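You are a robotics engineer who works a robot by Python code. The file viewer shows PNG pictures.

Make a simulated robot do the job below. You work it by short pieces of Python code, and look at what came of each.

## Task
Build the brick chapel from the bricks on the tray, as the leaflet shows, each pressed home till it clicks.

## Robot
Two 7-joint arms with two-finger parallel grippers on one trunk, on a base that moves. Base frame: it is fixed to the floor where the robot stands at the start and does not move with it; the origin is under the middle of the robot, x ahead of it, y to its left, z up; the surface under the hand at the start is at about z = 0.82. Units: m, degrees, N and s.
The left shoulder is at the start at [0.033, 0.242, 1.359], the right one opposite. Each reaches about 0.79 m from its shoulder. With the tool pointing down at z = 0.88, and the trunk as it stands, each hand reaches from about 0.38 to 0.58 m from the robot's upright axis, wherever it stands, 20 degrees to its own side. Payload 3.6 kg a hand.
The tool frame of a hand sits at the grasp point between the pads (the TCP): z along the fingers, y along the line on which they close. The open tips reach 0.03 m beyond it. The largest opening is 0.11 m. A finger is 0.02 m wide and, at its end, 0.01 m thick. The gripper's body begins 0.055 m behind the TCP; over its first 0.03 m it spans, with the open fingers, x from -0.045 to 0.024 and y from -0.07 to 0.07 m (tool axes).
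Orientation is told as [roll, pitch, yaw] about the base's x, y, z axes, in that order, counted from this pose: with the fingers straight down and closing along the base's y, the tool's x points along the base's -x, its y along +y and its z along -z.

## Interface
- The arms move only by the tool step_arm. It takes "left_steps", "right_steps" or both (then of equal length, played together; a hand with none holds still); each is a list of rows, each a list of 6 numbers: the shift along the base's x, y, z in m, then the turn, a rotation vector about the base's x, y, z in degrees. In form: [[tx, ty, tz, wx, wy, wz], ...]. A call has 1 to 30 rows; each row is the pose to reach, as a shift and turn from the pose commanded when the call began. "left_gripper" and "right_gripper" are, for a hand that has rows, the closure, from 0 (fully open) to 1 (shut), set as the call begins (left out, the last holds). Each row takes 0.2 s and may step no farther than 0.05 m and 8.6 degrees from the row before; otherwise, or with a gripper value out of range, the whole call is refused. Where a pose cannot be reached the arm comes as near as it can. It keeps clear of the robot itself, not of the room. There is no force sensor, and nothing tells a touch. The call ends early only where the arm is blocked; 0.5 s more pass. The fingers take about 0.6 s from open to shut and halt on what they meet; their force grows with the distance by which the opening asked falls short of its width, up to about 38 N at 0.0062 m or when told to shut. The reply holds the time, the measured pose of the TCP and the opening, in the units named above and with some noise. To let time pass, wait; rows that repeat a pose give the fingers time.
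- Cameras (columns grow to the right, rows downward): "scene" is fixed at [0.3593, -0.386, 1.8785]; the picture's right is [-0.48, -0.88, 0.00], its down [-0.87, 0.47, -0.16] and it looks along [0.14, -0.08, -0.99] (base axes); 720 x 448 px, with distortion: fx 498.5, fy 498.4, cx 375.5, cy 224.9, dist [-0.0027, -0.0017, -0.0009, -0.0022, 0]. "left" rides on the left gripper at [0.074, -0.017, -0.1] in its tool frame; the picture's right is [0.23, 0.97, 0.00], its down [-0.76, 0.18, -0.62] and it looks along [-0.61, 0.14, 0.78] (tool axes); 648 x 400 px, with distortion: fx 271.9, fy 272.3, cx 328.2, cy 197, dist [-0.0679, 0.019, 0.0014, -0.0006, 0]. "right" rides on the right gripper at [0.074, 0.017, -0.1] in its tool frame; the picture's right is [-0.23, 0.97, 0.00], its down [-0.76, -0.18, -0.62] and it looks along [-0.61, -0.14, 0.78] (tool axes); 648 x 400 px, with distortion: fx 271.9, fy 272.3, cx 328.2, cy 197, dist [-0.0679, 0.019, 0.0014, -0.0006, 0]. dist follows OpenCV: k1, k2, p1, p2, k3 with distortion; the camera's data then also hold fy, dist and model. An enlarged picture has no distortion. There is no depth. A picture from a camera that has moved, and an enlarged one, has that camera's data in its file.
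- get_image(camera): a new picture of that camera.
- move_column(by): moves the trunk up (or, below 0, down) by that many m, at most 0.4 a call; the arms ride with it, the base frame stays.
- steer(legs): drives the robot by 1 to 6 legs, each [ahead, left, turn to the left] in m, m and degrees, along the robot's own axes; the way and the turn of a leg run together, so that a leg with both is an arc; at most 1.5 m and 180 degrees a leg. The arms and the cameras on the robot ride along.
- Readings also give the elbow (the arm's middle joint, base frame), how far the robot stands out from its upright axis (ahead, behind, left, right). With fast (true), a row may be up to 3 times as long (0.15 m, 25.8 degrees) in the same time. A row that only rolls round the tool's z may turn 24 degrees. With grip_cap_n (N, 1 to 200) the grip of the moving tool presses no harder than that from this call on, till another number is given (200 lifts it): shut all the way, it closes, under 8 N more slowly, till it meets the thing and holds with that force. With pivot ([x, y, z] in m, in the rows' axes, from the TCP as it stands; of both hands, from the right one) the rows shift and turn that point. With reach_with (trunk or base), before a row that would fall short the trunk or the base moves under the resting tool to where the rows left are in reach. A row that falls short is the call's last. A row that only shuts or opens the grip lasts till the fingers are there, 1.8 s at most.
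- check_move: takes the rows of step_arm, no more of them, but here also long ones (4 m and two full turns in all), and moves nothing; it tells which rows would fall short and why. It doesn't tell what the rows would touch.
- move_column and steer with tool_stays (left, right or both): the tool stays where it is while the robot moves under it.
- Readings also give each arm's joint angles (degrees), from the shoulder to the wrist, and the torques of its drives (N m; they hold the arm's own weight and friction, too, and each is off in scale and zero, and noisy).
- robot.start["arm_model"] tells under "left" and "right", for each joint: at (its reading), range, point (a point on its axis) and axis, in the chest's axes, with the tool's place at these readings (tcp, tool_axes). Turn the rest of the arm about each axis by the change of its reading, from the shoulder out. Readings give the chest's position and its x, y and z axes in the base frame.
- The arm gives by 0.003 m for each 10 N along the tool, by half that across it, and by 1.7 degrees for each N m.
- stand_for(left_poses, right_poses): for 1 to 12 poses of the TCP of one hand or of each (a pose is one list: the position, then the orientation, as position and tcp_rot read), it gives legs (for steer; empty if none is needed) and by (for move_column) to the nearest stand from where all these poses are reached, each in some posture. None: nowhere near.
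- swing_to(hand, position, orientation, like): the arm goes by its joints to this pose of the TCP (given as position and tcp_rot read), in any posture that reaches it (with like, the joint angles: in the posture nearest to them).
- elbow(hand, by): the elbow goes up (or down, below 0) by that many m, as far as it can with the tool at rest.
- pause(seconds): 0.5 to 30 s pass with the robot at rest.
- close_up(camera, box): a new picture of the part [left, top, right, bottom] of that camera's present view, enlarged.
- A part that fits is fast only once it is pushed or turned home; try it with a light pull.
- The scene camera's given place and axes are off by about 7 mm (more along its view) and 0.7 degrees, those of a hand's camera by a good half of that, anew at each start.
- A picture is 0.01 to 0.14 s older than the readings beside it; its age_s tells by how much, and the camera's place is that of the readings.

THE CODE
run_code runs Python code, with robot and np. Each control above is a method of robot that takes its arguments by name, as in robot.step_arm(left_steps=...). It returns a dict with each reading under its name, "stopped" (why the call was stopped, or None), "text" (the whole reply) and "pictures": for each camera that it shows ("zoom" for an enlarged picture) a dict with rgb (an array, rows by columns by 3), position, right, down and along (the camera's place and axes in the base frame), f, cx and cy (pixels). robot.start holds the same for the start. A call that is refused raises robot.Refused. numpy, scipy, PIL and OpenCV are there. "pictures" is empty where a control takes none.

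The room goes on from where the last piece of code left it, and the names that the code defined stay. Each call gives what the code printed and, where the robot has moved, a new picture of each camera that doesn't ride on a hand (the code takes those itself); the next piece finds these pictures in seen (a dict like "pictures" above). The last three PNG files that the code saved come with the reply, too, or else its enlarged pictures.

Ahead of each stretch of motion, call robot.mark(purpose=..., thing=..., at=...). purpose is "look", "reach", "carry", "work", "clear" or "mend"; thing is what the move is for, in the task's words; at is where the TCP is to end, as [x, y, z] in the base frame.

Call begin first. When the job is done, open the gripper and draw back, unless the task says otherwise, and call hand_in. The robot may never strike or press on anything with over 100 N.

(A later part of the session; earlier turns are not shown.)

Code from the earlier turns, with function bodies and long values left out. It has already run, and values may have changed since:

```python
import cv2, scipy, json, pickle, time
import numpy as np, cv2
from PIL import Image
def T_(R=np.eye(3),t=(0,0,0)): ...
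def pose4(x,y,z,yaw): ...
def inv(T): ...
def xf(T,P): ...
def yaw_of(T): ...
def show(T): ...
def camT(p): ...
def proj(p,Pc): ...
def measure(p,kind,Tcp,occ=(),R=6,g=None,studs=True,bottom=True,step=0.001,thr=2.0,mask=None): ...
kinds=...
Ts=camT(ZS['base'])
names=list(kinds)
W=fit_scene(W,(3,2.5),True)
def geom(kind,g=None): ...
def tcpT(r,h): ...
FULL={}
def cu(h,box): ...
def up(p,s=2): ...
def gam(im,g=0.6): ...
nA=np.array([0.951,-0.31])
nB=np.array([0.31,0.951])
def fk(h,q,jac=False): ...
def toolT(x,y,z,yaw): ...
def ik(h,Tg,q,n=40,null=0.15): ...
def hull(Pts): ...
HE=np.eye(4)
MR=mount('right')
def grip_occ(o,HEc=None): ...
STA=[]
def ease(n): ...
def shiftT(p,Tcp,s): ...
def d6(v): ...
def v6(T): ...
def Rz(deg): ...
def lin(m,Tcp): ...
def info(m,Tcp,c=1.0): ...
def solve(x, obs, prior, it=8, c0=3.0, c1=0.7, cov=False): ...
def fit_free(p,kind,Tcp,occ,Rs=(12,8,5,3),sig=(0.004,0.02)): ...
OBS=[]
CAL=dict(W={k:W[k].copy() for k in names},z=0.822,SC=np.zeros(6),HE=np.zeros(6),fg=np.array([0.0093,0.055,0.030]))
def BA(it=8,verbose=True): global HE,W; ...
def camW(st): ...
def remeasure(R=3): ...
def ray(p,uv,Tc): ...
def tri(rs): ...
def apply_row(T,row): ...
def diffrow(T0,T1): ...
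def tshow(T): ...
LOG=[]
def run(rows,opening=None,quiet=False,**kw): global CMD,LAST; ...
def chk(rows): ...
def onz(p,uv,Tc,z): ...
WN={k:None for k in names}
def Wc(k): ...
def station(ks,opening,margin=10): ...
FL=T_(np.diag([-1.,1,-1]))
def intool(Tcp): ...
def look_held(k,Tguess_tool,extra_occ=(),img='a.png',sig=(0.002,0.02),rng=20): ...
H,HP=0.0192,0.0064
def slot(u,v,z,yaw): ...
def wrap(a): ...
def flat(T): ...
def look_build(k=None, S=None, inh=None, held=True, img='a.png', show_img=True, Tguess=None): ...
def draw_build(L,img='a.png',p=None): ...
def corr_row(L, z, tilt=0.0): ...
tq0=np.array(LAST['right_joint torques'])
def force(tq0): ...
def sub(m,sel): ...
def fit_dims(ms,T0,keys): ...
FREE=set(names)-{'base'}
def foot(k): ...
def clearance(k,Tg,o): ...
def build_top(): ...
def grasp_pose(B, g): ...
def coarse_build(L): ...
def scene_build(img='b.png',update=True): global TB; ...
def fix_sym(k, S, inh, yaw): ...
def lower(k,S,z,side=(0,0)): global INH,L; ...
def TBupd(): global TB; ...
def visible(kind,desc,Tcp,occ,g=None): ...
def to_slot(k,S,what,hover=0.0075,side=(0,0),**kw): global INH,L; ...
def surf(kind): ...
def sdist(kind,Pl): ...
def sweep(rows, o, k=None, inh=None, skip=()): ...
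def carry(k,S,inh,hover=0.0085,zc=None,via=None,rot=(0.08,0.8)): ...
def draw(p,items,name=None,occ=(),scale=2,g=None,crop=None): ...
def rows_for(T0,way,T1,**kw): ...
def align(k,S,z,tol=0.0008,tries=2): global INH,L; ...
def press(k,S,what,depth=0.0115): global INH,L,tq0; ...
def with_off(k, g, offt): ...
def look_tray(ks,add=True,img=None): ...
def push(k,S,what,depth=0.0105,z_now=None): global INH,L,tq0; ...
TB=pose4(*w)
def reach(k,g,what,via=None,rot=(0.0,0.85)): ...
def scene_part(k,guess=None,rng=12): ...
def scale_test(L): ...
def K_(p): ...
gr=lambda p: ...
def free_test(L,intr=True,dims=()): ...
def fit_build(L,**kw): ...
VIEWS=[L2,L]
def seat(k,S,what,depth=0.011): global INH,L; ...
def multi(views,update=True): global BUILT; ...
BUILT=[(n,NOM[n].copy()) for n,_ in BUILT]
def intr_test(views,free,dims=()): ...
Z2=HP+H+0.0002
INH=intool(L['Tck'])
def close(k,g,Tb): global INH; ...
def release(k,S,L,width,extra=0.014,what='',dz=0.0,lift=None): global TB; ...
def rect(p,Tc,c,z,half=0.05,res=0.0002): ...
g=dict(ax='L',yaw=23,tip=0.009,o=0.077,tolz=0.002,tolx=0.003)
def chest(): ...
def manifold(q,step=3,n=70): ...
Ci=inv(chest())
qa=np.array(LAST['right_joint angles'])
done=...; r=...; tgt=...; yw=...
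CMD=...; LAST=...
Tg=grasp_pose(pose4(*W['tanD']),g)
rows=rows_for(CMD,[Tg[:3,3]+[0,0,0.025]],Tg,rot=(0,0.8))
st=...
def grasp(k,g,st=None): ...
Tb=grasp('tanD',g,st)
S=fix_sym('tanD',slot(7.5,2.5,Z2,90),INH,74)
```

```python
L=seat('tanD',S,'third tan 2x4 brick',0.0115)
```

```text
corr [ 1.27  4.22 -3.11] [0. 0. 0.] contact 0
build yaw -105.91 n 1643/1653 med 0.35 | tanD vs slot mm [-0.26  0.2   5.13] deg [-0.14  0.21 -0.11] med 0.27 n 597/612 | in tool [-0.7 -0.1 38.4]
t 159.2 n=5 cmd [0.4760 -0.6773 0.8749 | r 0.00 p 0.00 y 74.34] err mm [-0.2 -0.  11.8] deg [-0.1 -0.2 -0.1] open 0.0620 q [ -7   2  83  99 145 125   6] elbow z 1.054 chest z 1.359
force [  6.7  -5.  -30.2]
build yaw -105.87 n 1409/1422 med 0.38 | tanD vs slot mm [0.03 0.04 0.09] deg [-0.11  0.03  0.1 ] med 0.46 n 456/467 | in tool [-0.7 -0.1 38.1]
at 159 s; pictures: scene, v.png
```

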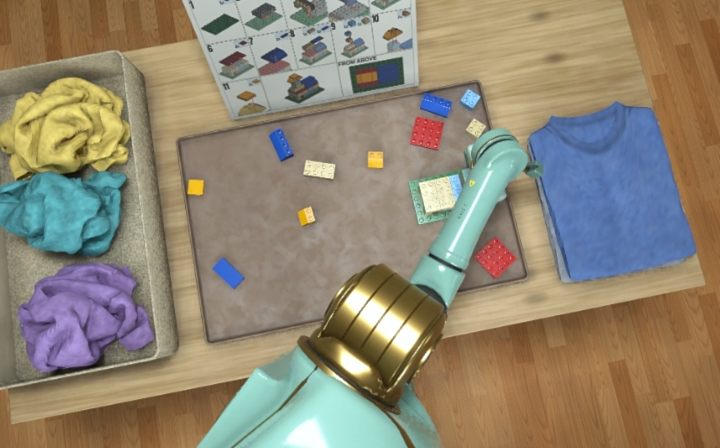

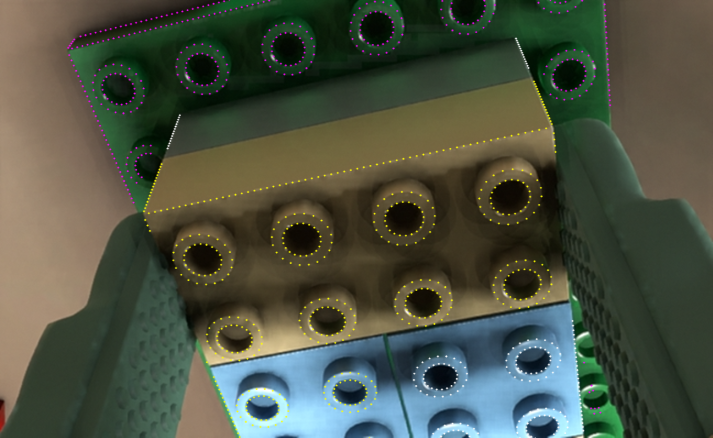

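```python
L2=release('tanD',S,L,0.0635,0.016,'third tan 2x4 brick (step 5)')
for k,ys in (('redA',(48,138)),('redB',(13,103))):
    for y in ys: print(k,y,clearance(k,grasp_pose(pose4(*Wc(k)),dict(ax='Q',yaw=y,tip=0.001)),0.078))
g=dict(ax='Q',yaw=138,tip=0.0013,o=0.078,tolz=0.0007,tolx=0.003,toly=0.002)
st=reach('redA',g,'red 4x4 plate (step 6)')
st=look_tray(['redA'],add=False,img=True); print(show(FL@intool(st['T']['redA'])))
```

```text
build yaw -105.95 n 2886/2926 med 0.33 | tanD vs slot mm [0.06 0.01 0.07] deg [-0.23  0.05 -0.02] med 0.25 n 520/543 | in tool [ 0.5 -0.9 68.4]
redA 48 {'slR': -1.6, 'rim(outer)': 48.3, 'lbR': 56.1}
redA 138 {'tan22': 32.2, 'slR': 35.6, 'osR': 66.5}
redB 13 {'rim(outer)': 6.6, 'base': 57.3, 'tan22': 224.6}
redB 103 {'rim(outer)': 8.3, 'base': 41.1, 'redA': 211.1}
clearance {'tan22': 33.0, 'slR': 35.1, 'osR': 66.4}
sweep [(9.7, 'redA'), (10.4, 'redA')]
t 164.3 n=12 cmd [0.6344 -0.6563 0.8702 | r 0.00 p 0.00 y 137.89] err mm [-1.   0.8  1. ] deg [-0.   0.3 -0.1] open 0.0778 q [  6  16  65  79 144 116 -37] elbow z 1.066 chest z 1.360
redA med 0.24 found 1.00 off expected mm [-2.4  1.8 -0.1] yaw 0.08
redA med 0.24 found 1.00 off expected mm [-2.4  1.8 -0.1] yaw 0.08
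[0.0021 0.0007 -0.0485 | r 0.43 p 0.04 y 90.10]
at 164 s; pictures: scene, v.png
```

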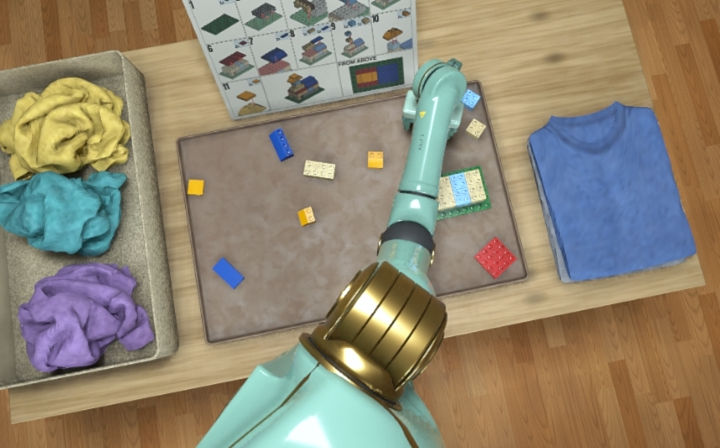

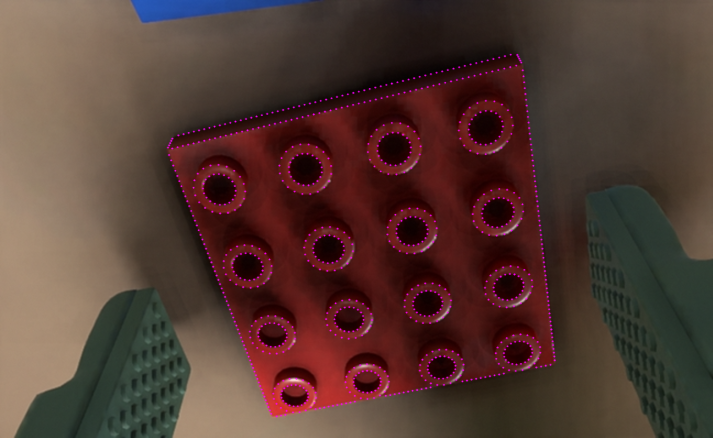

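```python
print(len(STA),len(OBS)); HE_old=HE.copy(); t0=time.time(); BA(5,verbose=False); print(time.time()-t0,CAL['z'],CAL['HE'],CAL['fg'],(MR@HE)[:3,3]); print(np.std([s['d'] for s in STA],0)*1000)
p=st['pics']['redA']; m=measure(p,'p44',st['T']['redA'],grip_occ(0.078),R=5); print(fit_dims([m],st['T']['redA'],['HP'])[1:])
print(show(FL@intool(st['T']['redA'])))
```

```text
14 29
0.6779735088348389 0.8246436837083503 [-0.0017  0.0014 -0.0034  0.0027  0.0005  0.0015] [0.0097 0.0557 0.03  ] [ 0.0754  0.0155 -0.1036]
[0.4244 0.4458 0.5746 0.6031 0.8651 0.3228]
({'HP': np.float64(6.31)}, np.float64(0.14446315659497644))
[0.0011 0.0009 -0.0468 | r 0.42 p 0.06 y 90.09]
at 164 s; pictures: none, as the robot has not moved
```

```python
ZT=CAL['z']; TS=Ts@d6(CAL['SC']); TB[2,3]=ZT
for k in names:
    if WN[k] is not None: WN[k][2]=ZT
g['tip']=0.0011
Tb=grasp('redA',g); print(LOG[-1][2][:3]*1000); close('redA',g,Tb)
p=cu('right',[230,50,450,215]); Image.fromarray(gam(p['rgb'],0.7)).save('a.png')
```

```text
redA med 0.23 found 1.00 off expected mm [-1.8  1.1 -0.4] yaw 0.07
go [ -1.4   0.1 -15.7] [0.   0.   0.09]
redA med 0.24 found 1.00 off expected mm [-0.9  0.2  1.2] yaw 0.04
before closing [0.0016 0.0011 -0.0312 | r 0.40 p 0.02 y 90.13] tips above bottom 1.2
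[ 1.2405 -1.9842 -0.6331]
t 166.4 n=1 cmd [0.6330 -0.6562 0.8545 | r 0.00 p 0.00 y 137.98] err mm [ 0.4 -0.1  0.8] deg [-0.   0.1 -0.2] open 0.0627 q [  7  15  66  76 145 112 -36] elbow z 1.065 chest z 1.360
held redA shift [ 0 -1] med 0.25 found 1.00 [0.0011 0.0001 -0.0304 | r 0.38 p -0.04 y 90.07]
tips above bottom 0.4
at 166 s; pictures: scene, a.png
```

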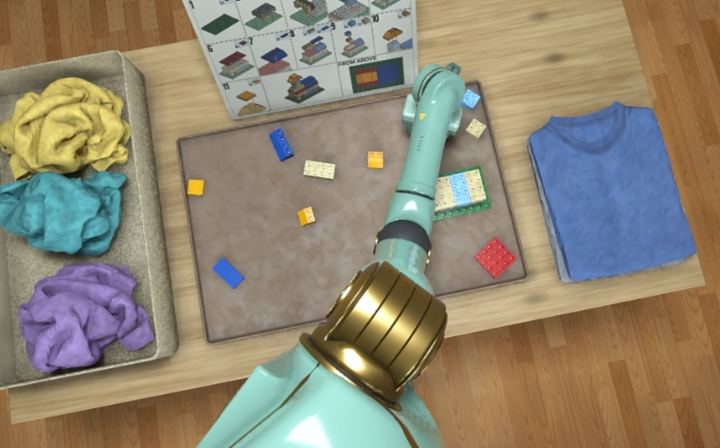

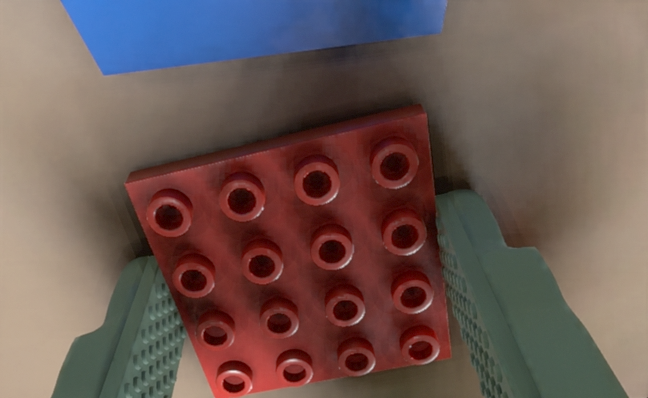

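```python
Z3=Z2+H
S=fix_sym('redA',slot(2.5,2.5,Z3,0),INH,74); OFF=np.array([0.0005,0.0005,-0.0005])
L=to_slot('redA',S,'red 4x4 plate (step 6)',hover=0.0078)
```

```text
sweep (np.float64(3.5), 'tanA', np.float64(14.8), 13)
t 169.9 n=13 cmd [0.4999 -0.6008 0.9073 | r 0.00 p 0.00 y 73.98] err mm [-0.3  0.2 -0.6] deg [-0.   0.2  0.1] open 0.0627 q [ 30  -7 104 114 112 123 -21] elbow z 1.077 chest z 1.360
build yaw -106.07 n 2421/2425 med 0.46 | redA vs slot mm [-1.17  0.51  8.18] deg [-0.15  0.26  0.01] med 0.35 n 973/980 | in tool [-1.2 -0.  30.8]
at 170 s; pictures: scene, v.png
```

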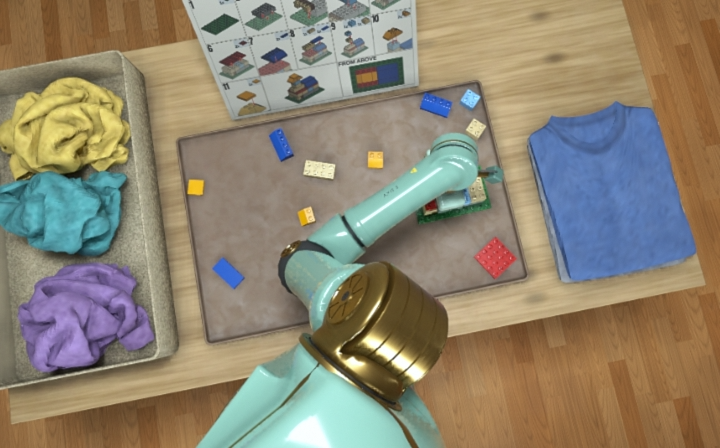

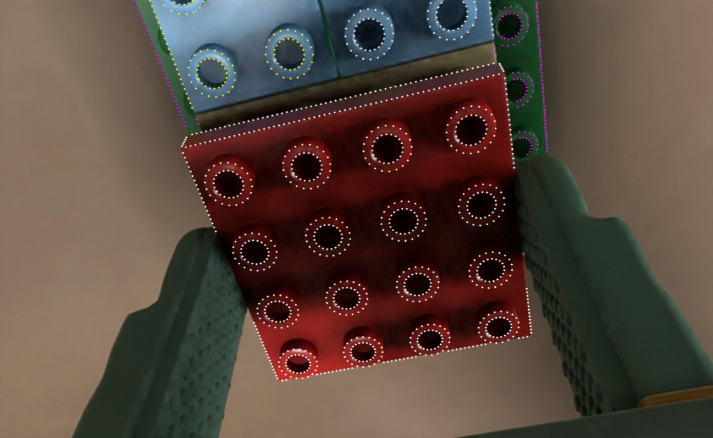

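```python
L=seat('redA',S,'red 4x4 plate',0.013)
```

```text
corr [-0.91 -1.17 -5.44] [0. 0. 0.] contact 1
build yaw -106.06 n 2448/2448 med 0.45 | redA vs slot mm [0.09 0.59 3.84] deg [-0.18  0.26  0.07] med 0.28 n 974/980 | in tool [-1.2 -0.  30.9]
t 171.9 n=4 cmd [0.4990 -0.6020 0.8854 | r 0.00 p 0.00 y 73.98] err mm [-0.7  0.6 14.5] deg [-0.6  0.1  0. ] open 0.0631 q [ 30  -7 105 112 114 120 -19] elbow z 1.078 chest z 1.359
force [  2.   -4.9 -37.1]
build yaw -106.13 n 2438/2439 med 0.43 | redA vs slot mm [-0.07 -0.09  2.66] deg [-0.24  0.3   0.22] med 0.26 n 975/983 | in tool [-1.3  0.  29.1]
at 172 s; pictures: scene, v.png
```

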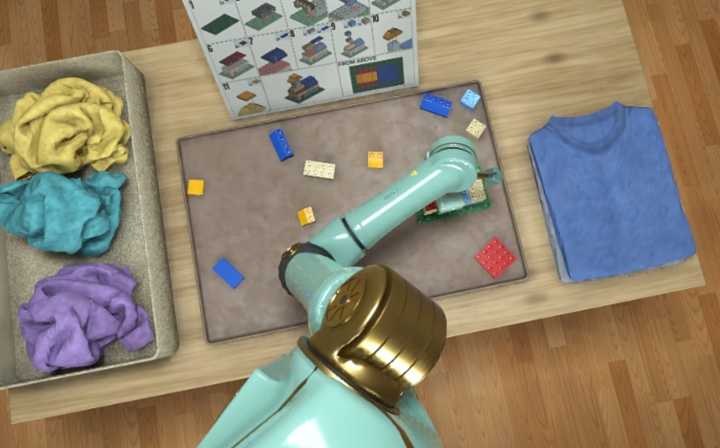

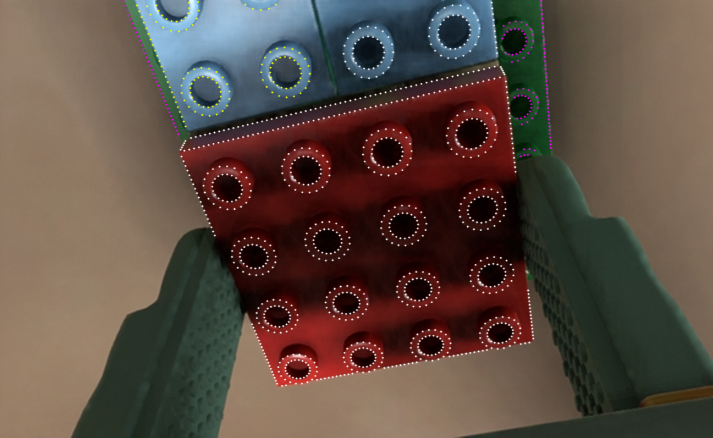

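```python
def thumb_prepare(k,S,L,width,what,o=0.012,off=(0,0)):
    # let go, rise over the part and bring the fingertips together over it
    global TB
    m=geom(kinds[k]); top=m['h']+(0.0041 if len(m['S']) else 0); inh=intool(L['Tck']); e=diffrow(CMD,tcpT(LAST,'right'))
    robot.mark(purpose='work',thing='press home with the fingertips: '+what,at=[float(v) for v in tcpT(LAST,'right')[:3,3]+[0,0,top]])
    run([[0,0,e[2]-0.001,0,0,0]],quiet=True)
    h=top-(inh[2,3]-0.03)+0.005
    run([[0,0,h*f,0,0,0] for f in (0,0.3,0.85,1)],opening=width+0.014)
    TBupd(); L2=look_build(k,S,held=False,Tguess=L['rel']); return L2
L=thumb_prepare('redA',S,L,0.0635,'red 4x4 plate')
print(show(FL@intool(L['Tck'])))
```

```text
t 174.1 n=4 cmd [0.4990 -0.6020 0.9153 | r 0.00 p 0.00 y 73.98] err mm [ 0.1  0.6 -1. ] deg [0.2 0.  0.1] open 0.0778 q [ 30  -6 104 115 110 125 -24] elbow z 1.078 chest z 1.359
build yaw -106.12 n 1701/1703 med 0.37 | redA vs slot mm [-0.03 -0.1   2.64] deg [-0.09  0.25  0.15] med 0.27 n 1050/1060 | in tool [-1.1 -0.7 42.8]
[0.0011 -0.0007 -0.0428 | r 0.21 p 0.25 y 90.05]
at 174 s; pictures: scene, v.png
```

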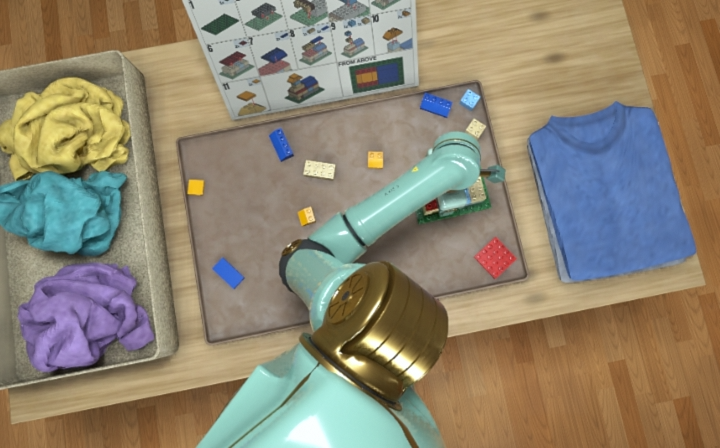

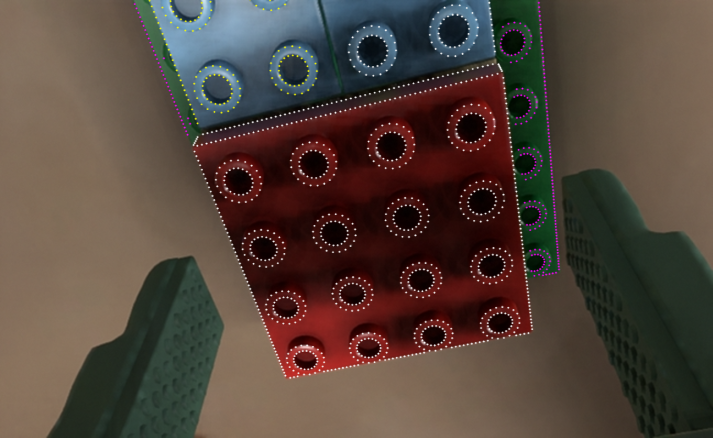

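```python
def thumb(k,S,depth,o=0.012,off=(0,0),close=True):
    global L,tq0
    m=geom(kinds[k]); top=m['h']+(0.0041 if len(m['S']) else 0)
    c=xf(intool(L['Tck']),[off[0],off[1],top]); gap=c[2]-0.030; lat=CMD[:3,:3]@[c[0],c[1],0]; print('gap mm %.1f'%(gap*1000),'lateral',(lat*1000).round(1)); assert gap>0.001
    if close: run([[0]*6],opening=o,quiet=True)
    z_touch=CMD[2,3]-gap; tq0=np.array(LAST['right_joint torques'])
    zs=[gap*0.6]+list(np.linspace(gap,gap+depth,5)[1:])
    run([[lat[0],lat[1],-z,0,0,0] for z in zs]); print('force',force(tq0).round(1))
    z0=L['e'][2]; TBupd(); L=look_build(k,S,held=False,Tguess=S@T_(t=(0,0,0.0012))); L['neutral']=z_touch-(z0-L['e'][2]); 
    print('tips above the top %.1f'%((xf(intool(L['Tck']),[0,0,top])[2]-0.03)*1000)); return L
L=thumb('redA',S,0.0185)
```

```text
gap mm 2.3 lateral [0.9 0.9 0. ]
t 176.9 n=5 cmd [0.4999 -0.6011 0.8945 | r 0.00 p 0.00 y 73.98] err mm [ 0.8 -1.6 15.5] deg [0.1 0.2 0.1] open 0.0121 q [ 30  -6 104 114 111 124 -22] elbow z 1.076 chest z 1.359
STOPPED stopped in row 5 (right hand): the arm was blocked; the commanded pose is now the measured one t: 176.9
left_position: [0.3692, 0.2419, 1.1005]
left_tcp_rot: [0.0, -0.1, 25.3]
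left_opening: 0.11
left_joint angles: [48.8, 70.4, -55.5, 129.2, 112.8, -113.9, 91.8]
left_joint torques: [8.27, 6.32, 6.36, 1.72, 0.19, 0.08, -0.03]
left_elbow: [0.1035, 0.3565, 1.2819]
right_position: [0.5007, -0.6027, 0.91]
right_tcp_rot: [0.2, 0.0, 74.1]
right_opening: 0.0121
right_joint angles: [30.0, -6.4, 104.3, 114.1, 111.1, 123.8, -22.2]
right_joint torques: [5.34, 4.58, -2.02, 4.23, 0.02, 0.08, 0.07]
right_elbow: [0.4642, -0.3168, 1.0759]
right joints allow a turn about the tool's z of: [210.0, -70.0]
trunk travel left (down, up): [-0.473, 0.29]
robot x, y, heading: [0.2063, -0.1811, 25.2]
stands out: [0.383, 0.327, 0.6, 0.575]
chest position: [0.218, -0.1728, 1.3591]
chest axes: [[0.9033, 0.4275, -0.0376], [-0.4278, 0.9039, -0.0006], [0.0337, 0.0167, 0.9993]]
stopped in row 5 (right hand): the arm was blocked; the commanded pose is now the measured one
Traceback (most recent call last):
  File "code94", line 12, in <module>
    L=thumb('redA',S,0.0185)
  File "code94", line 9, in thumb
    run([[lat[0],lat[1],-z,0,0,0] for z in zs]); print('force',force(tq0).round(1))
    ~~~^^^^^^^^^^^^^^^^^^^^^^^^^^^^^^^^^^^^^^^^
RuntimeError: stopped
at 177 s; pictures: scene
```

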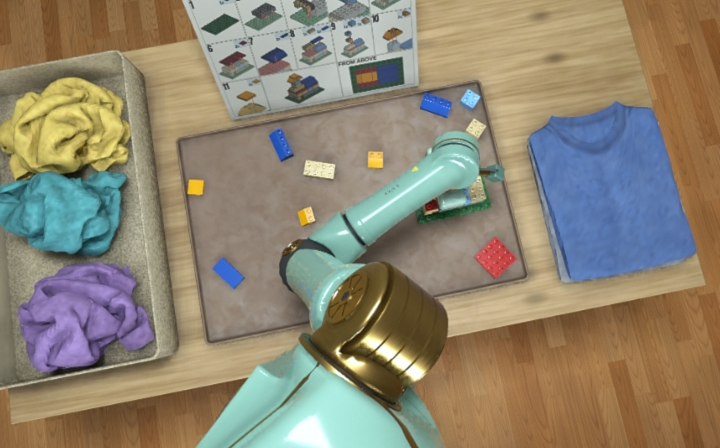

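```python
CMD=tcpT(LAST,'right'); CMDflat=flat(CMD)
TBupd(); L=look_build('redA',S,held=False,Tguess=S@T_(t=(0,0,0.0012)))
print('tips above the top %.1f'%((xf(intool(L['Tck']),[0,0,0.0105])[2]-0.03)*1000), tshow(CMD))
```

```text
build yaw -106.04 n 1623/1627 med 0.38 | redA vs slot mm [ 0.07 -0.24  0.22] deg [-0.12  0.35  0.23] med 0.27 n 543/548 | in tool [-1.2  2.2 41.5]
tips above the top 1.0 [0.5007 -0.6027 0.9100 | r 0.20 p 0.00 y 74.10]
at 177 s; pictures: v.png
```

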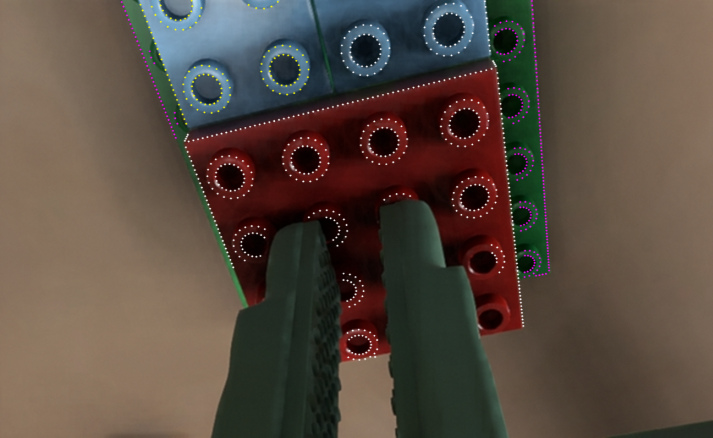

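```python
BUILT.append(('redA',S.copy())); FREE.discard('redA'); VIEWS.append(L)
def plan_view(k,gs,name='a.png',half=0.075):
    w,md,p=scene_part(k,rng=6); res=half/250; im=rect(p,TS,w[:2],ZT+0.009,half,res).copy()
    px_=lambda X:np.c_[(half-(X[:,:2]-w[:2])@nB)/res,(half-(X[:,:2]-w[:2])@nA)/res]
    for g_,col in zip(gs,((255,255,0),(0,255,255))):
        Tg=grasp_pose(pose4(*w),g_)
        for s in (-1,1):
            q=xf(Tg,[(x,s*y,0.03) for x,y in ((-0.01,g_['o']/2),(0.01,g_['o']/2),(0.01,g_['o']/2+0.0105),(-0.01,g_['o']/2+0.0105))]); cv2.polylines(im,[px_(q).astype(np.int32)],True,col,1)
    Image.fromarray(gam(im,0.8)).save(name)
g1=with_off('redB',dict(ax='Q',yaw=103,tip=0.0012,o=0.074,tolz=0.0008,tolx=0.003,toly=0.002),0.008)
g2=with_off('redB',dict(ax='Q',yaw=103,tip=0.0012,o=0.074,tolz=0.0008,tolx=0.003,toly=0.002),-0.008)
plan_view('redB',[g1,g2])
for g_ in (g1,g2):
    Tg=grasp_pose(pose4(*W['redB']),g_); print(clearance('redB',Tg,0.074), chk(rows_for(CMD,[CMD[:3,3]+[0,0,0.025],Tg[:3,3]+[0,0,0.06]],Tg)))
```

```text
redB [   0.3261   -0.6486    0.8246 -166.4486] moved mm [-0.  -0.2] deg -0.0 med 0.26 found 1.00
{'rim(outer)': 5.1, 'base': 47.0, 'tan22': 221.1} True
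{'rim(outer)': 13.3, 'base': 38.6, 'tan22': 210.7} True
at 177 s; pictures: scene, a.png
```

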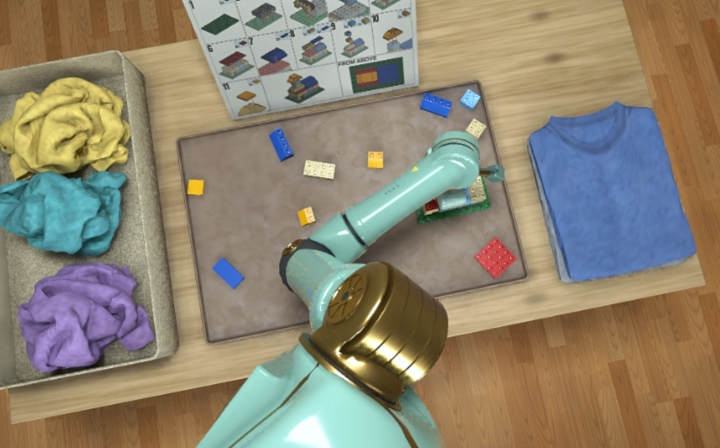

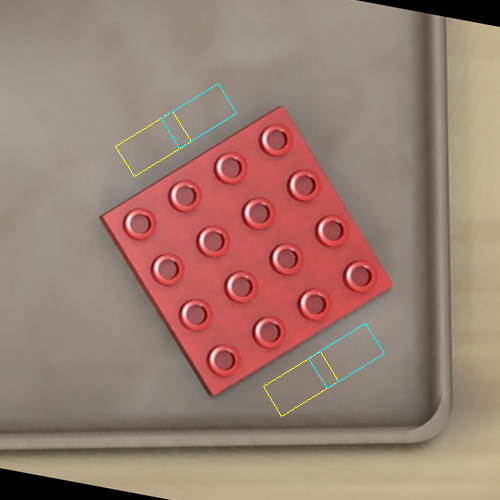

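```python
def lift_off(what,h=0.018):
    robot.mark(purpose='clear',thing=what,at=[float(CMD[0,3]),float(CMD[1,3]),float(CMD[2,3]+h)])
    run([[0,0,h*f,0,0,0] for f in (0.4,0.9,1)],quiet=True)
lift_off('red 4x4 plate (step 6)')
TBupd()
g=with_off('redB',dict(ax='Q',yaw=103,tip=0.0014,o=0.075,tolz=0.0008,tolx=0.004,toly=0.002),-0.004)
st=reach('redB',g,'second red 4x4 plate (step 6)')
Tb=grasp('redB',g,st); close('redB',g,Tb)
S=fix_sym('redB',slot(6.5,2.5,Z3,0),INH,74); OFF=np.array([0.0,0.0,-0.0005])
L=to_slot('redB',S,'second red 4x4 plate (step 6)',hover=0.0078,side=(0.002,0))
```

```text
clearance {'rim(outer)': 11.6, 'base': 39.5, 'tan22': 212.2}
sweep [(8.5, 'redB'), (7.5, 'redB')]
t 180.8 n=9 cmd [0.3280 -0.6518 0.8721 | r 0.00 p 0.00 y 103.58] err mm [-2.2 -0.3 -2.1] deg [ 0.1 -0.1 -0.1] open 0.0752 q [ 11  -5 123 107 133 122 -64] elbow z 1.047 chest z 1.360
redB med 0.25 found 0.99 off expected mm [ 0.9 -0.1 -1.3] yaw -0.05
go [  0.5   0.  -15.1] [-0.    0.    0.09]
redB med 0.26 found 0.99 off expected mm [-1.   0.4  0. ] yaw 0.03
before closing [0.0043 0.0006 -0.0311 | r 0.41 p -0.15 y 90.15] tips above bottom 1.1
t 182.7 n=1 cmd [0.3285 -0.6518 0.8571 | r 0.00 p 0.00 y 103.66] err mm [-0.4 -0.4 -1.8] deg [-0.1 -0.2 -0.2] open 0.0628 q [ 12  -4 125 105 135 117 -62] elbow z 1.050 chest z 1.360
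held redB shift [0 1] med 0.28 found 0.99 [0.0044 0.0001 -0.0307 | r 0.40 p -0.17 y 90.17]
tips above bottom 0.7
sweep (np.float64(2.8), 'redA', np.float64(10.8), 9)
t 184.9 n=9 cmd [0.4792 -0.6700 0.9076 | r 0.00 p 0.00 y 73.79] err mm [-2.  -0.3 -4.8] deg [-0.3 -0.3  0. ] open 0.0628 q [ 26   5 110 104 113 124 -27] elbow z 1.074 chest z 1.360
build yaw -105.99 n 1182/1185 med 0.41 | redB vs slot mm [ 5.22 -0.5   5.12] deg [-0.27 -0.04 -0.17] med 0.39 n 974/980 | in tool [-4.4  0.2 30.7]
at 185 s; pictures: scene, v.png
```

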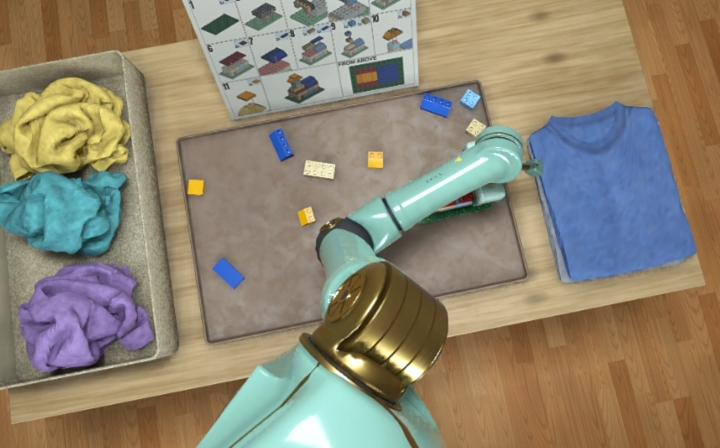

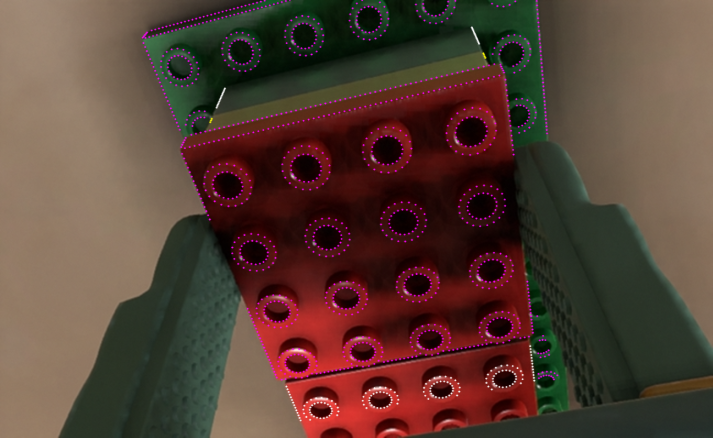

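```python
def engage(k,S):
    global L,INH
    contact=0
    for i in range(5):
        assert L['good']; e=L['e']; err=np.hypot(e[0],e[1])+abs(np.radians(e[5]))*0.02
        if contact and e[2]<0.0034 and err<0.0009: return True
        if contact: row=corr_row(L,e[2]-(0.0015 if err<0.0007 else -0.0005*(contact==1))); contact+=1
        elif err<0.0015: row=corr_row(L,0.0012); contact=1
        else: row=corr_row(L,min(0.0054,max(e[2]-0.0003,0.0052)))
        if abs(row[5])<0.25: row[5]=0
        print('corr',(row[:3]*1000).round(2),row[3:].round(2),'contact',contact)
        rows=[row*[0.7,0.7,0.25,0.7,0.7,0.7],row*[1,1,0.6,1,1,1],row] if np.linalg.norm(row[:3])>0.0035 else [row*[1,1,0.4,1,1,1],row]
        run(rows,quiet=True); TBupd(); L=look_build(k,S,INH); INH=intool(L['Tck'])
    return False
OFF=np.array([0.001,0.0005,0.0015])
print(engage('redB',S), LOG[-1][2][:3]*1000)
```

```text
corr [1.83 4.69 0.41] [0. 0. 0.] contact 0
build yaw -105.92 n 1343/1354 med 0.39 | redB vs slot mm [-0.24  0.12  4.71] deg [-0.06  0.09 -0.18] med 0.39 n 974/980 | in tool [-4.4  0.1 30.7]
corr [-0.27 -0.39 -3.17] [0. 0. 0.] contact 1
build yaw -106.08 n 1242/1247 med 0.41 | redB vs slot mm [-0.14 -0.06  3.72] deg [-0.06 -0.11  0.07] med 0.38 n 977/980 | in tool [-4.4  0.1 30.7]
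True [-0.9397  0.4652 -2.3573]
at 187 s; pictures: scene, v.png
```

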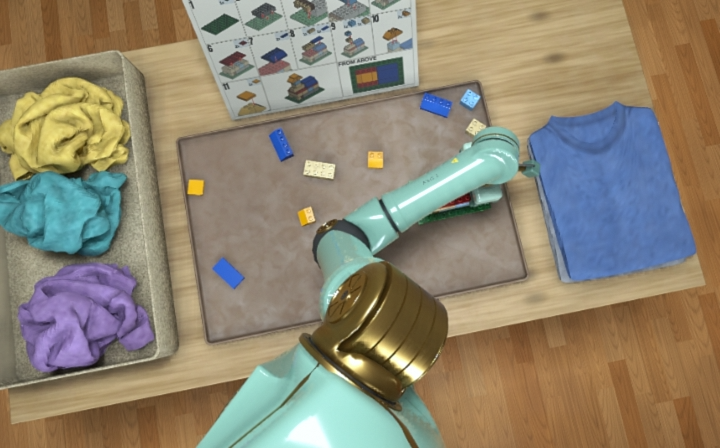

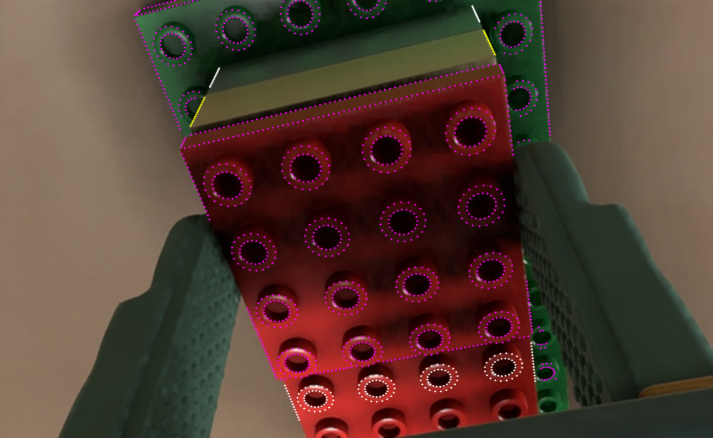

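```python
def thumb_prepare(k,S,L,width,what,relieve=0.0):
    m=geom(kinds[k]); top=m['h']+(0.0041 if len(m['S']) else 0); inh=intool(L['Tck'])
    robot.mark(purpose='work',thing='press home with the fingertips: '+what,at=[float(v) for v in tcpT(LAST,'right')[:3,3]+[0,0,top]])
    if relieve: run([[0,0,relieve,0,0,0]],quiet=True)
    h=top-(inh[2,3]-0.03)+0.006
    run([[0,0,h*f,0,0,0] for f in (0,0.3,0.85,1)],opening=width+0.014,quiet=True)
    TBupd(); return look_build(k,S,held=False,Tguess=L['rel'])
def thumb(k,S,depth,o=0.012,off=(0,0),close=True):
    global L,tq0,CMD
    m=geom(kinds[k]); top=m['h']+(0.0041 if len(m['S']) else 0)
    c=xf(intool(L['Tck']),[off[0],off[1],top]); gap=c[2]-0.030; lat=CMD[:3,:3]@[c[0],c[1],0]; print('gap mm %.1f'%(gap*1000),'lateral',(lat*1000).round(1)); assert gap>0.001
    if close: run([[0]*6],opening=o,quiet=True)
    z_touch=CMD[2,3]-gap; tq0=np.array(LAST['right_joint torques']); e0=diffrow(CMD,tcpT(LAST,'right'))
    zs=([0.0] if np.linalg.norm(lat)>0.002 else [])+[gap*0.6]+list(np.linspace(gap,gap+depth,5)[1:]); rows=[[lat[0],lat[1],-z,0,0,0] for z in zs]
    r=robot.step_arm(right_steps=rows); globals()['LAST']=r; CMD=apply_row(CMD,np.array(rows[-1])); print('t',r['t'],'stopped',r['stopped'],'err',(diffrow(CMD,tcpT(r,'right'))[:3]*1000).round(1),'force',force(tq0).round(1))
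    z0=L['e'][2]; TBupd(); L=look_build(k,S,held=False,Tguess=S@T_(t=(0,0,0.0012))); L['neutral']=z_touch-(z0-L['e'][2])
    if r['stopped']:
        T1=tcpT(r,'right'); T2=camT(L['full'])@inv(MR); CMD=T_(T1[:3,:3],(T1[:3,3]+T2[:3,3])/2); L['neutral']=CMD[2,3]
    print('tips above the top %.1f'%((xf(intool(L['Tck']),[0,0,top])[2]-0.03)*1000)); return L
L=thumb_prepare('redB',S,L,0.0635,'second red 4x4 plate')
if L['good'] and np.hypot(*L['e'][:2])<0.0007 and L['e'][2]<0.0037: L=thumb('redB',S,0.0178)
```

```text
build yaw -106.20 n 2085/2098 med 0.38 | redB vs slot mm [-0.05 -0.09  3.95] deg [-0.21 -0.09  0.18] med 0.39 n 1048/1061 | in tool [-3.   0.3 45.6]
gap mm 5.1 lateral [ 0.6  2.9 -0. ]
t 190.3 stopped None err [-2.2  0.4 14.6] force [  1.2  -9.6 -46. ]
build yaw -106.23 n 1460/1465 med 0.43 | redB vs slot mm [ 0.06 -0.1   3.2 ] deg [-0.21 -0.31  0.21] med 0.40 n 596/597 | in tool [-0.9 -0.5 41.2]
tips above the top 0.7
at 190 s; pictures: scene, v.png
```

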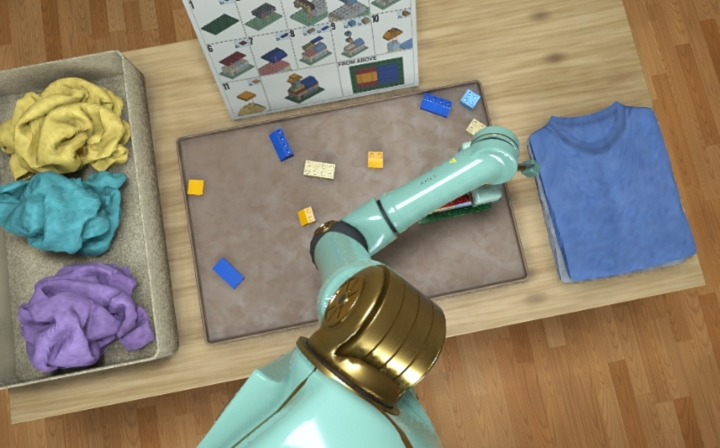

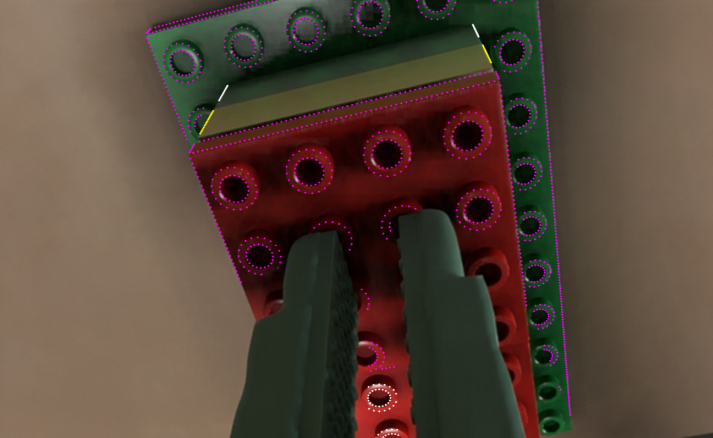

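```python
def more(k,S,d):
    global L,CMD,LAST
    z0=L['e'][2]; neutral=L['neutral']; rows=[[0,0,-d*0.6,0,0,0],[0,0,-d,0,0,0]]
    r=robot.step_arm(right_steps=rows); LAST=r; CMD=apply_row(CMD,np.array(rows[-1])); print('t',r['t'],'stopped',r['stopped'],'err',(diffrow(CMD,tcpT(r,'right'))[:3]*1000).round(1),'force',force(tq0).round(1))
    TBupd(); L=look_build(k,S,held=False,Tguess=S@T_(t=(0,0,0.0012))); L['neutral']=neutral-(z0-L['e'][2])
    if r['stopped']:
        T1=tcpT(r,'right'); T2=camT(L['full'])@inv(MR); CMD=T_(T1[:3,:3],(T1[:3,3]+T2[:3,3])/2); L['neutral']=CMD[2,3]
    return L
L=more('redB',S,0.003)
```

```text
t 191.0 stopped None err [-2.3  0.3 16.4] force [  1.7  -8.8 -48.1]
build yaw -106.26 n 1445/1450 med 0.42 | redB vs slot mm [ 0.06 -0.07  0.97] deg [-0.33 -0.17  0.13] med 0.30 n 541/541 | in tool [-1.  -0.5 41.2]
at 191 s; pictures: scene, v.png
```

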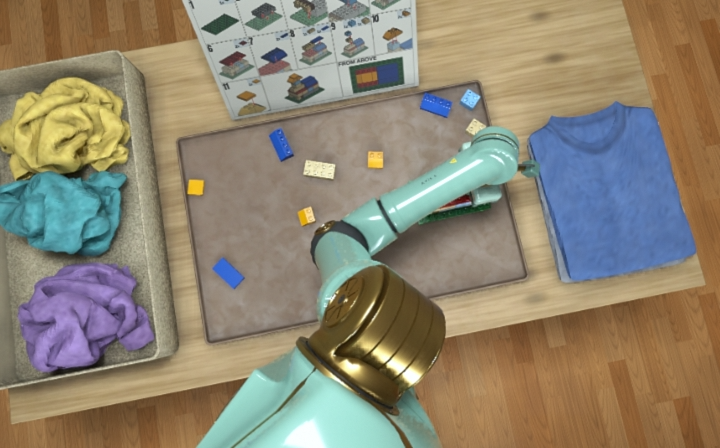

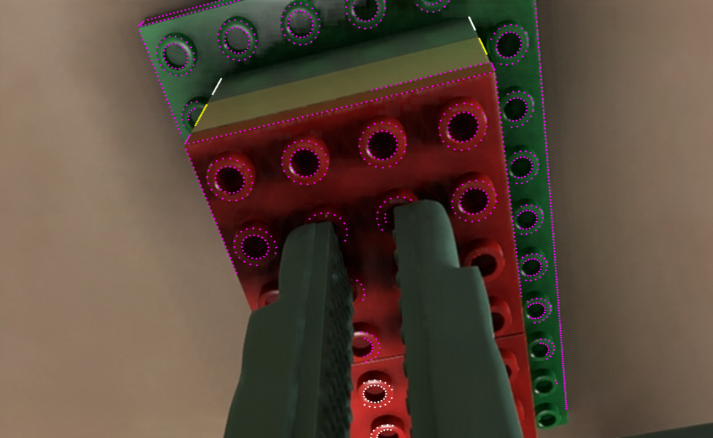

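```python
L=more('redB',S,0.002)
print(L['neutral'],CMD[2,3])
```

```text
t 192.0 stopped stopped in row 2 (right hand): the arm was blocked; the commanded pose is now the measured one err [ 0.7 -3.7 17.4] force [-0.4 -1.4 -8.2]
build yaw -106.30 n 1378/1384 med 0.41 | redB vs slot mm [ 0.05 -0.13  0.53] deg [-0.38 -0.11  0.11] med 0.36 n 520/520 | in tool [-3.9  2.5 41.4]
0.9105728286432466 0.9105728286432466
at 192 s; pictures: scene, v.png
```

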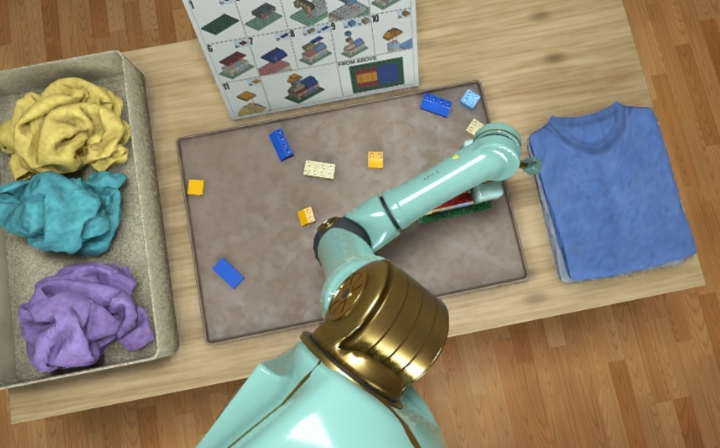

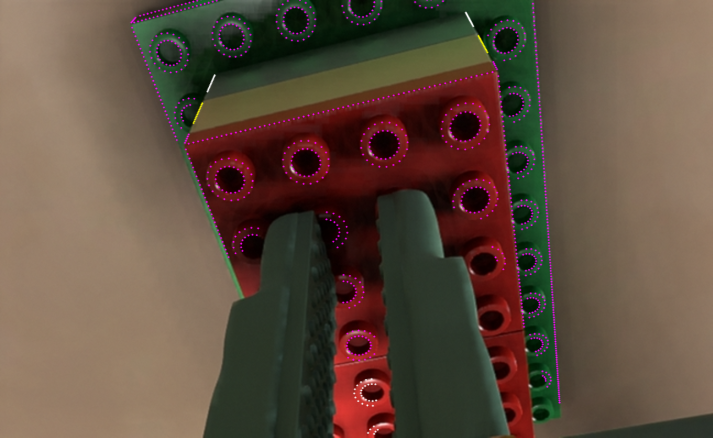

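```python
lift_off('second red 4x4 plate (step 6)',0.02)
TBupd(); L2=look_build('redB',S,held=False); BUILT.append(('redB',S.copy())); FREE.discard('redB'); VIEWS.append(L2)
def pair(Lx,a,b):
    # free fit of b against a alone, in the same pictures
    Td=dict(BUILT); ms=[o[0] for o in Lx['obs'] if o[0]['name'] in (a,b)]; T0=Lx['Tcb']
    obs=[(m,(lambda x,m=m:T0@d6(x[:6])@T_(t=(0,0,x[6] if m['name']==b else 0))@Td[m['name']]),list(range(7))) for m in ms]
    x,C=solve(np.zeros(7),obs,lambda x:x/np.array([0.003]*3+[0.002,0.002,0.01,0.003]),6,2,0.7,True); print(b,'above',a,'by %.2f mm (sd %.2f)'%(x[6]*1000,np.sqrt(C[6,6])*1000))
pair(L2,'redA','redB')
g1=dict(ax='L',yaw=-49,tip=0.008,o=0.074,off=(0,0.0)); g2=dict(ax='L',yaw=-49,tip=0.008,o=0.074,off=(0,0.003))
plan_view('slR',[g1,g2])
```

```text
build yaw -106.28 n 1714/1718 med 0.37 | redB vs slot mm [ 0.13 -0.03  0.76] deg [-0.35 -0.17  0.06] med 0.29 n 613/615 | in tool [-3.1  1.1 59.5]
redB above redA by 0.65 mm (sd 0.16)
slR [   0.6768   -0.7042    0.8246 -138.7303] moved mm [0.1 0. ] deg 0.0 med 0.33 found 1.00
at 193 s; pictures: scene, v.png, a.png
```

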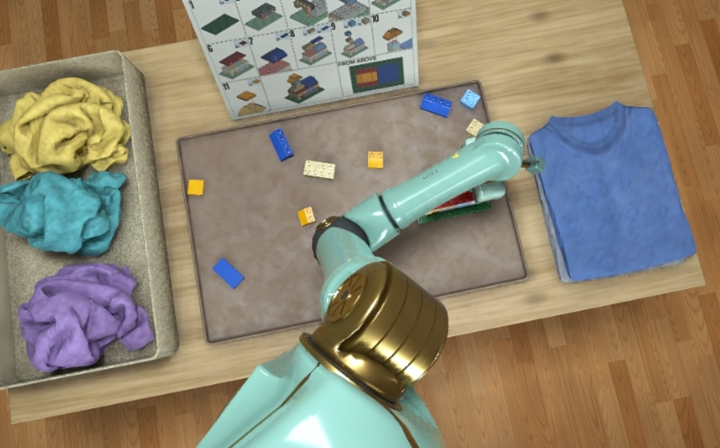

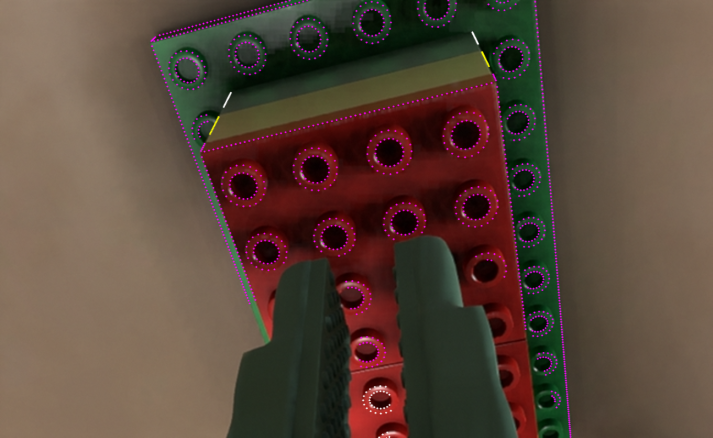

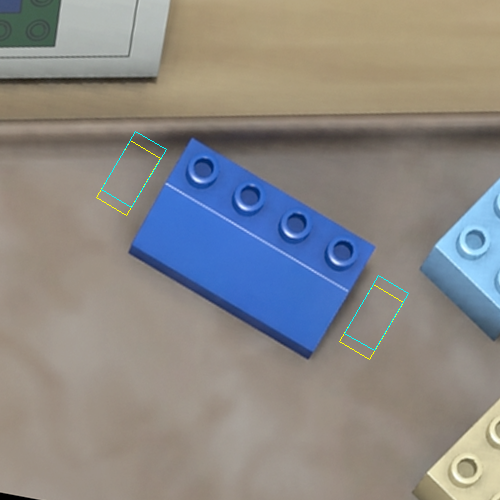

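```python
Z4=Z3+HP+0.0004
g=dict(ax='L',yaw=87,tip=0.0075,o=0.0795,off=(0,0.002),tolz=0.0015,tolx=0.002,toly=0.003)
st=reach('slL',g,'blue roof slope (step 7)')
_=scene_build(None)
Tb=grasp('slL',g,st); close('slL',g,Tb)
S=slot(6.5,3.5,Z4,180); print('tool yaw',yaw_of(TB@S@inv(INH)@FL)); OFF=np.array([0.0,0.0,0.0])
L=to_slot('slL',S,'blue roof slope (step 7)',hover=0.0085)
```

```text
clearance {'rim(outer)': 10.4, 'tanC': 23.8, 'osL': 101.7}
sweep [(9.6, 'slL'), (5.5, 'slL')]
t 196.1 n=14 cmd [0.7600 -0.3665 0.8849 | r 0.00 p 0.00 y 86.71] err mm [-0.6  0.5 -2.9] deg [-0.3 -0.1 -0. ] open 0.0799 q [ 46 -17  75  76 104  95  32] elbow z 1.142 chest z 1.359
slL med 0.29 found 1.00 off expected mm [-0.1  0.8  0.8] yaw -0.08
scene: plate [0.4898 -0.6316 0.8246 | r 0.00 p 0.00 y -106.16] med [np.float64(0.53), np.float64(0.07), np.float64(0.13), np.float64(0.15), np.float64(0.02), np.float64(0.32), np.float64(0.53)]
go [ -0.1  -0.5 -20.4] [ 0.   -0.   -0.18]
slL med 0.33 found 0.99 off expected mm [-1.  -0.1  0.9] yaw -0.13
before closing [0.0010 -0.0002 -0.0371 | r -0.92 p -0.06 y 89.76] tips above bottom 7.1
t 198.3 n=1 cmd [0.7599 -0.3670 0.8645 | r 0.00 p 0.00 y 86.54] err mm [-1.9  1.8 -3.4] deg [-0.  -0.3 -0. ] open 0.0623 q [ 45 -15  75  72 107  91  36] elbow z 1.140 chest z 1.359
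held slL shift [0 1] med 0.29 found 0.99 [0.0009 0.0000 -0.0367 | r -0.78 p -0.01 y 89.90]
tips above bottom 6.7
tool yaw -16.054941776780385
sweep (np.float64(4.6), 'redB', np.float64(21.8), 20)
t 202.6 n=20 cmd [0.4958 -0.6667 0.9216 | r 0.00 p 0.00 y -16.05] err mm [-0.9  1.2 -1.6] deg [-0.4  0.2  0.4] open 0.0623 q [ 35   7 112 106 106 120  59] elbow z 1.094 chest z 1.359
build yaw -106.04 n 4493/4549 med 0.43 | slL vs slot mm [-0.42 -1.58  7.46] deg [-0.    0.08  0.41] med 0.60 n 574/575 | in tool [-0.7  0.2 36.6]
at 203 s; pictures: scene, v.png
```

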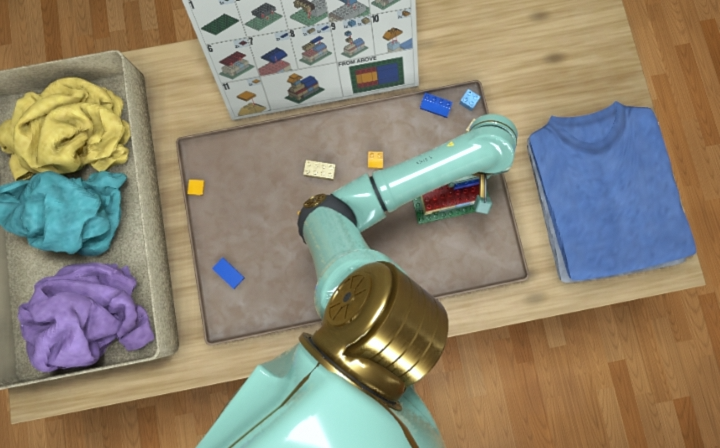

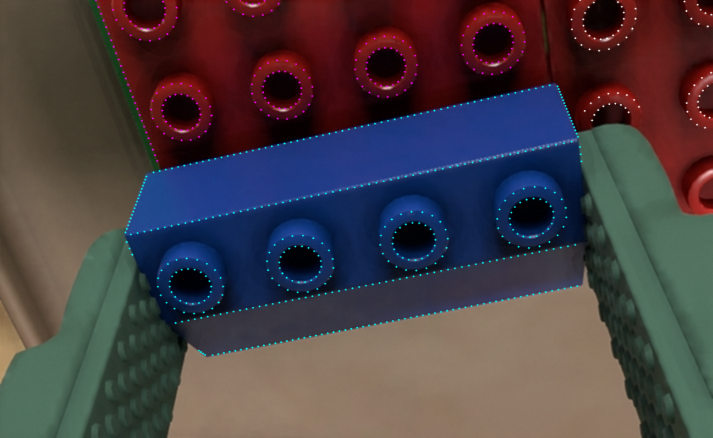

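```python
pair(L,'redA','redB')
c=proj(FULL['right'],xf(L['Tcb'],[0,-0.032,0.04])); p=cu('right',[c[0]-80,c[1]-45,c[0]+80,c[1]+54]); Image.fromarray(gam(up(p),0.6)).resize((972,597),Image.LANCZOS).save('a.png')
```

```text
redB above redA by 0.31 mm (sd 0.10)
at 203 s; pictures: a.png
```

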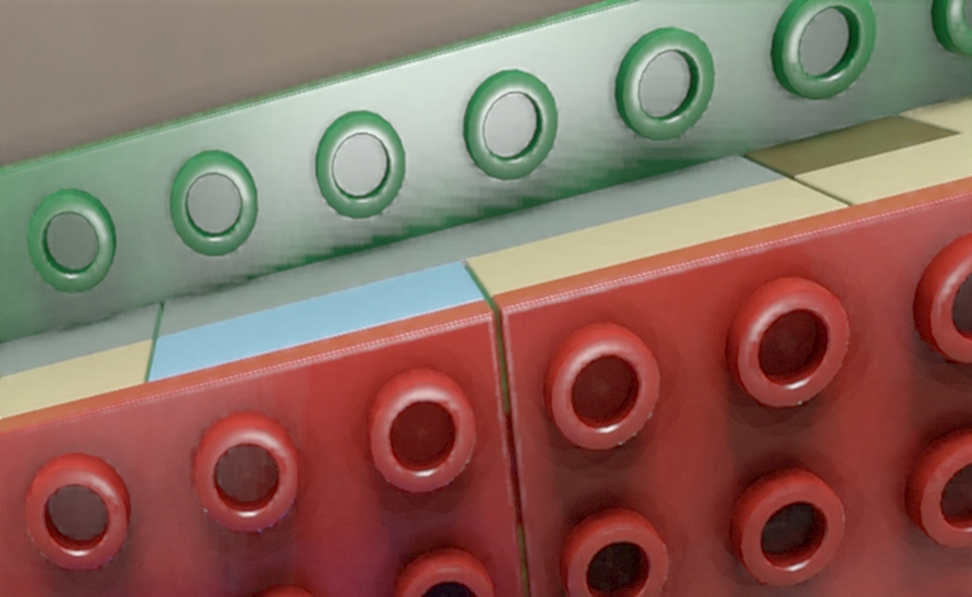

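```python
L=seat('slL',S,'blue roof slope',0.0115)
```

```text
corr [ 1.21 -0.74 -4.73] [ 0.    0.   -0.41] contact 1
build yaw -105.98 n 4256/4305 med 0.43 | slL vs slot mm [-0.07  0.01  3.77] deg [ 0.09  0.01 -0.16] med 0.64 n 573/574 | in tool [-0.7  0.2 36.6]
t 204.6 n=4 cmd [0.4970 -0.6674 0.9020 | r 0.00 p 0.00 y -16.46] err mm [-0.8  1.8  8.8] deg [-0.5  0.2  0.3] open 0.0623 q [ 34   8 112 104 108 118  61] elbow z 1.093 chest z 1.360
force [  1.5 -10.7 -32.8]
build yaw -105.98 n 4000/4050 med 0.40 | slL vs slot mm [0.   0.14 0.03] deg [ 0.21  0.03 -0.21] med 0.50 n 484/486 | in tool [-0.8  0.1 36.7]
at 205 s; pictures: scene, v.png
```

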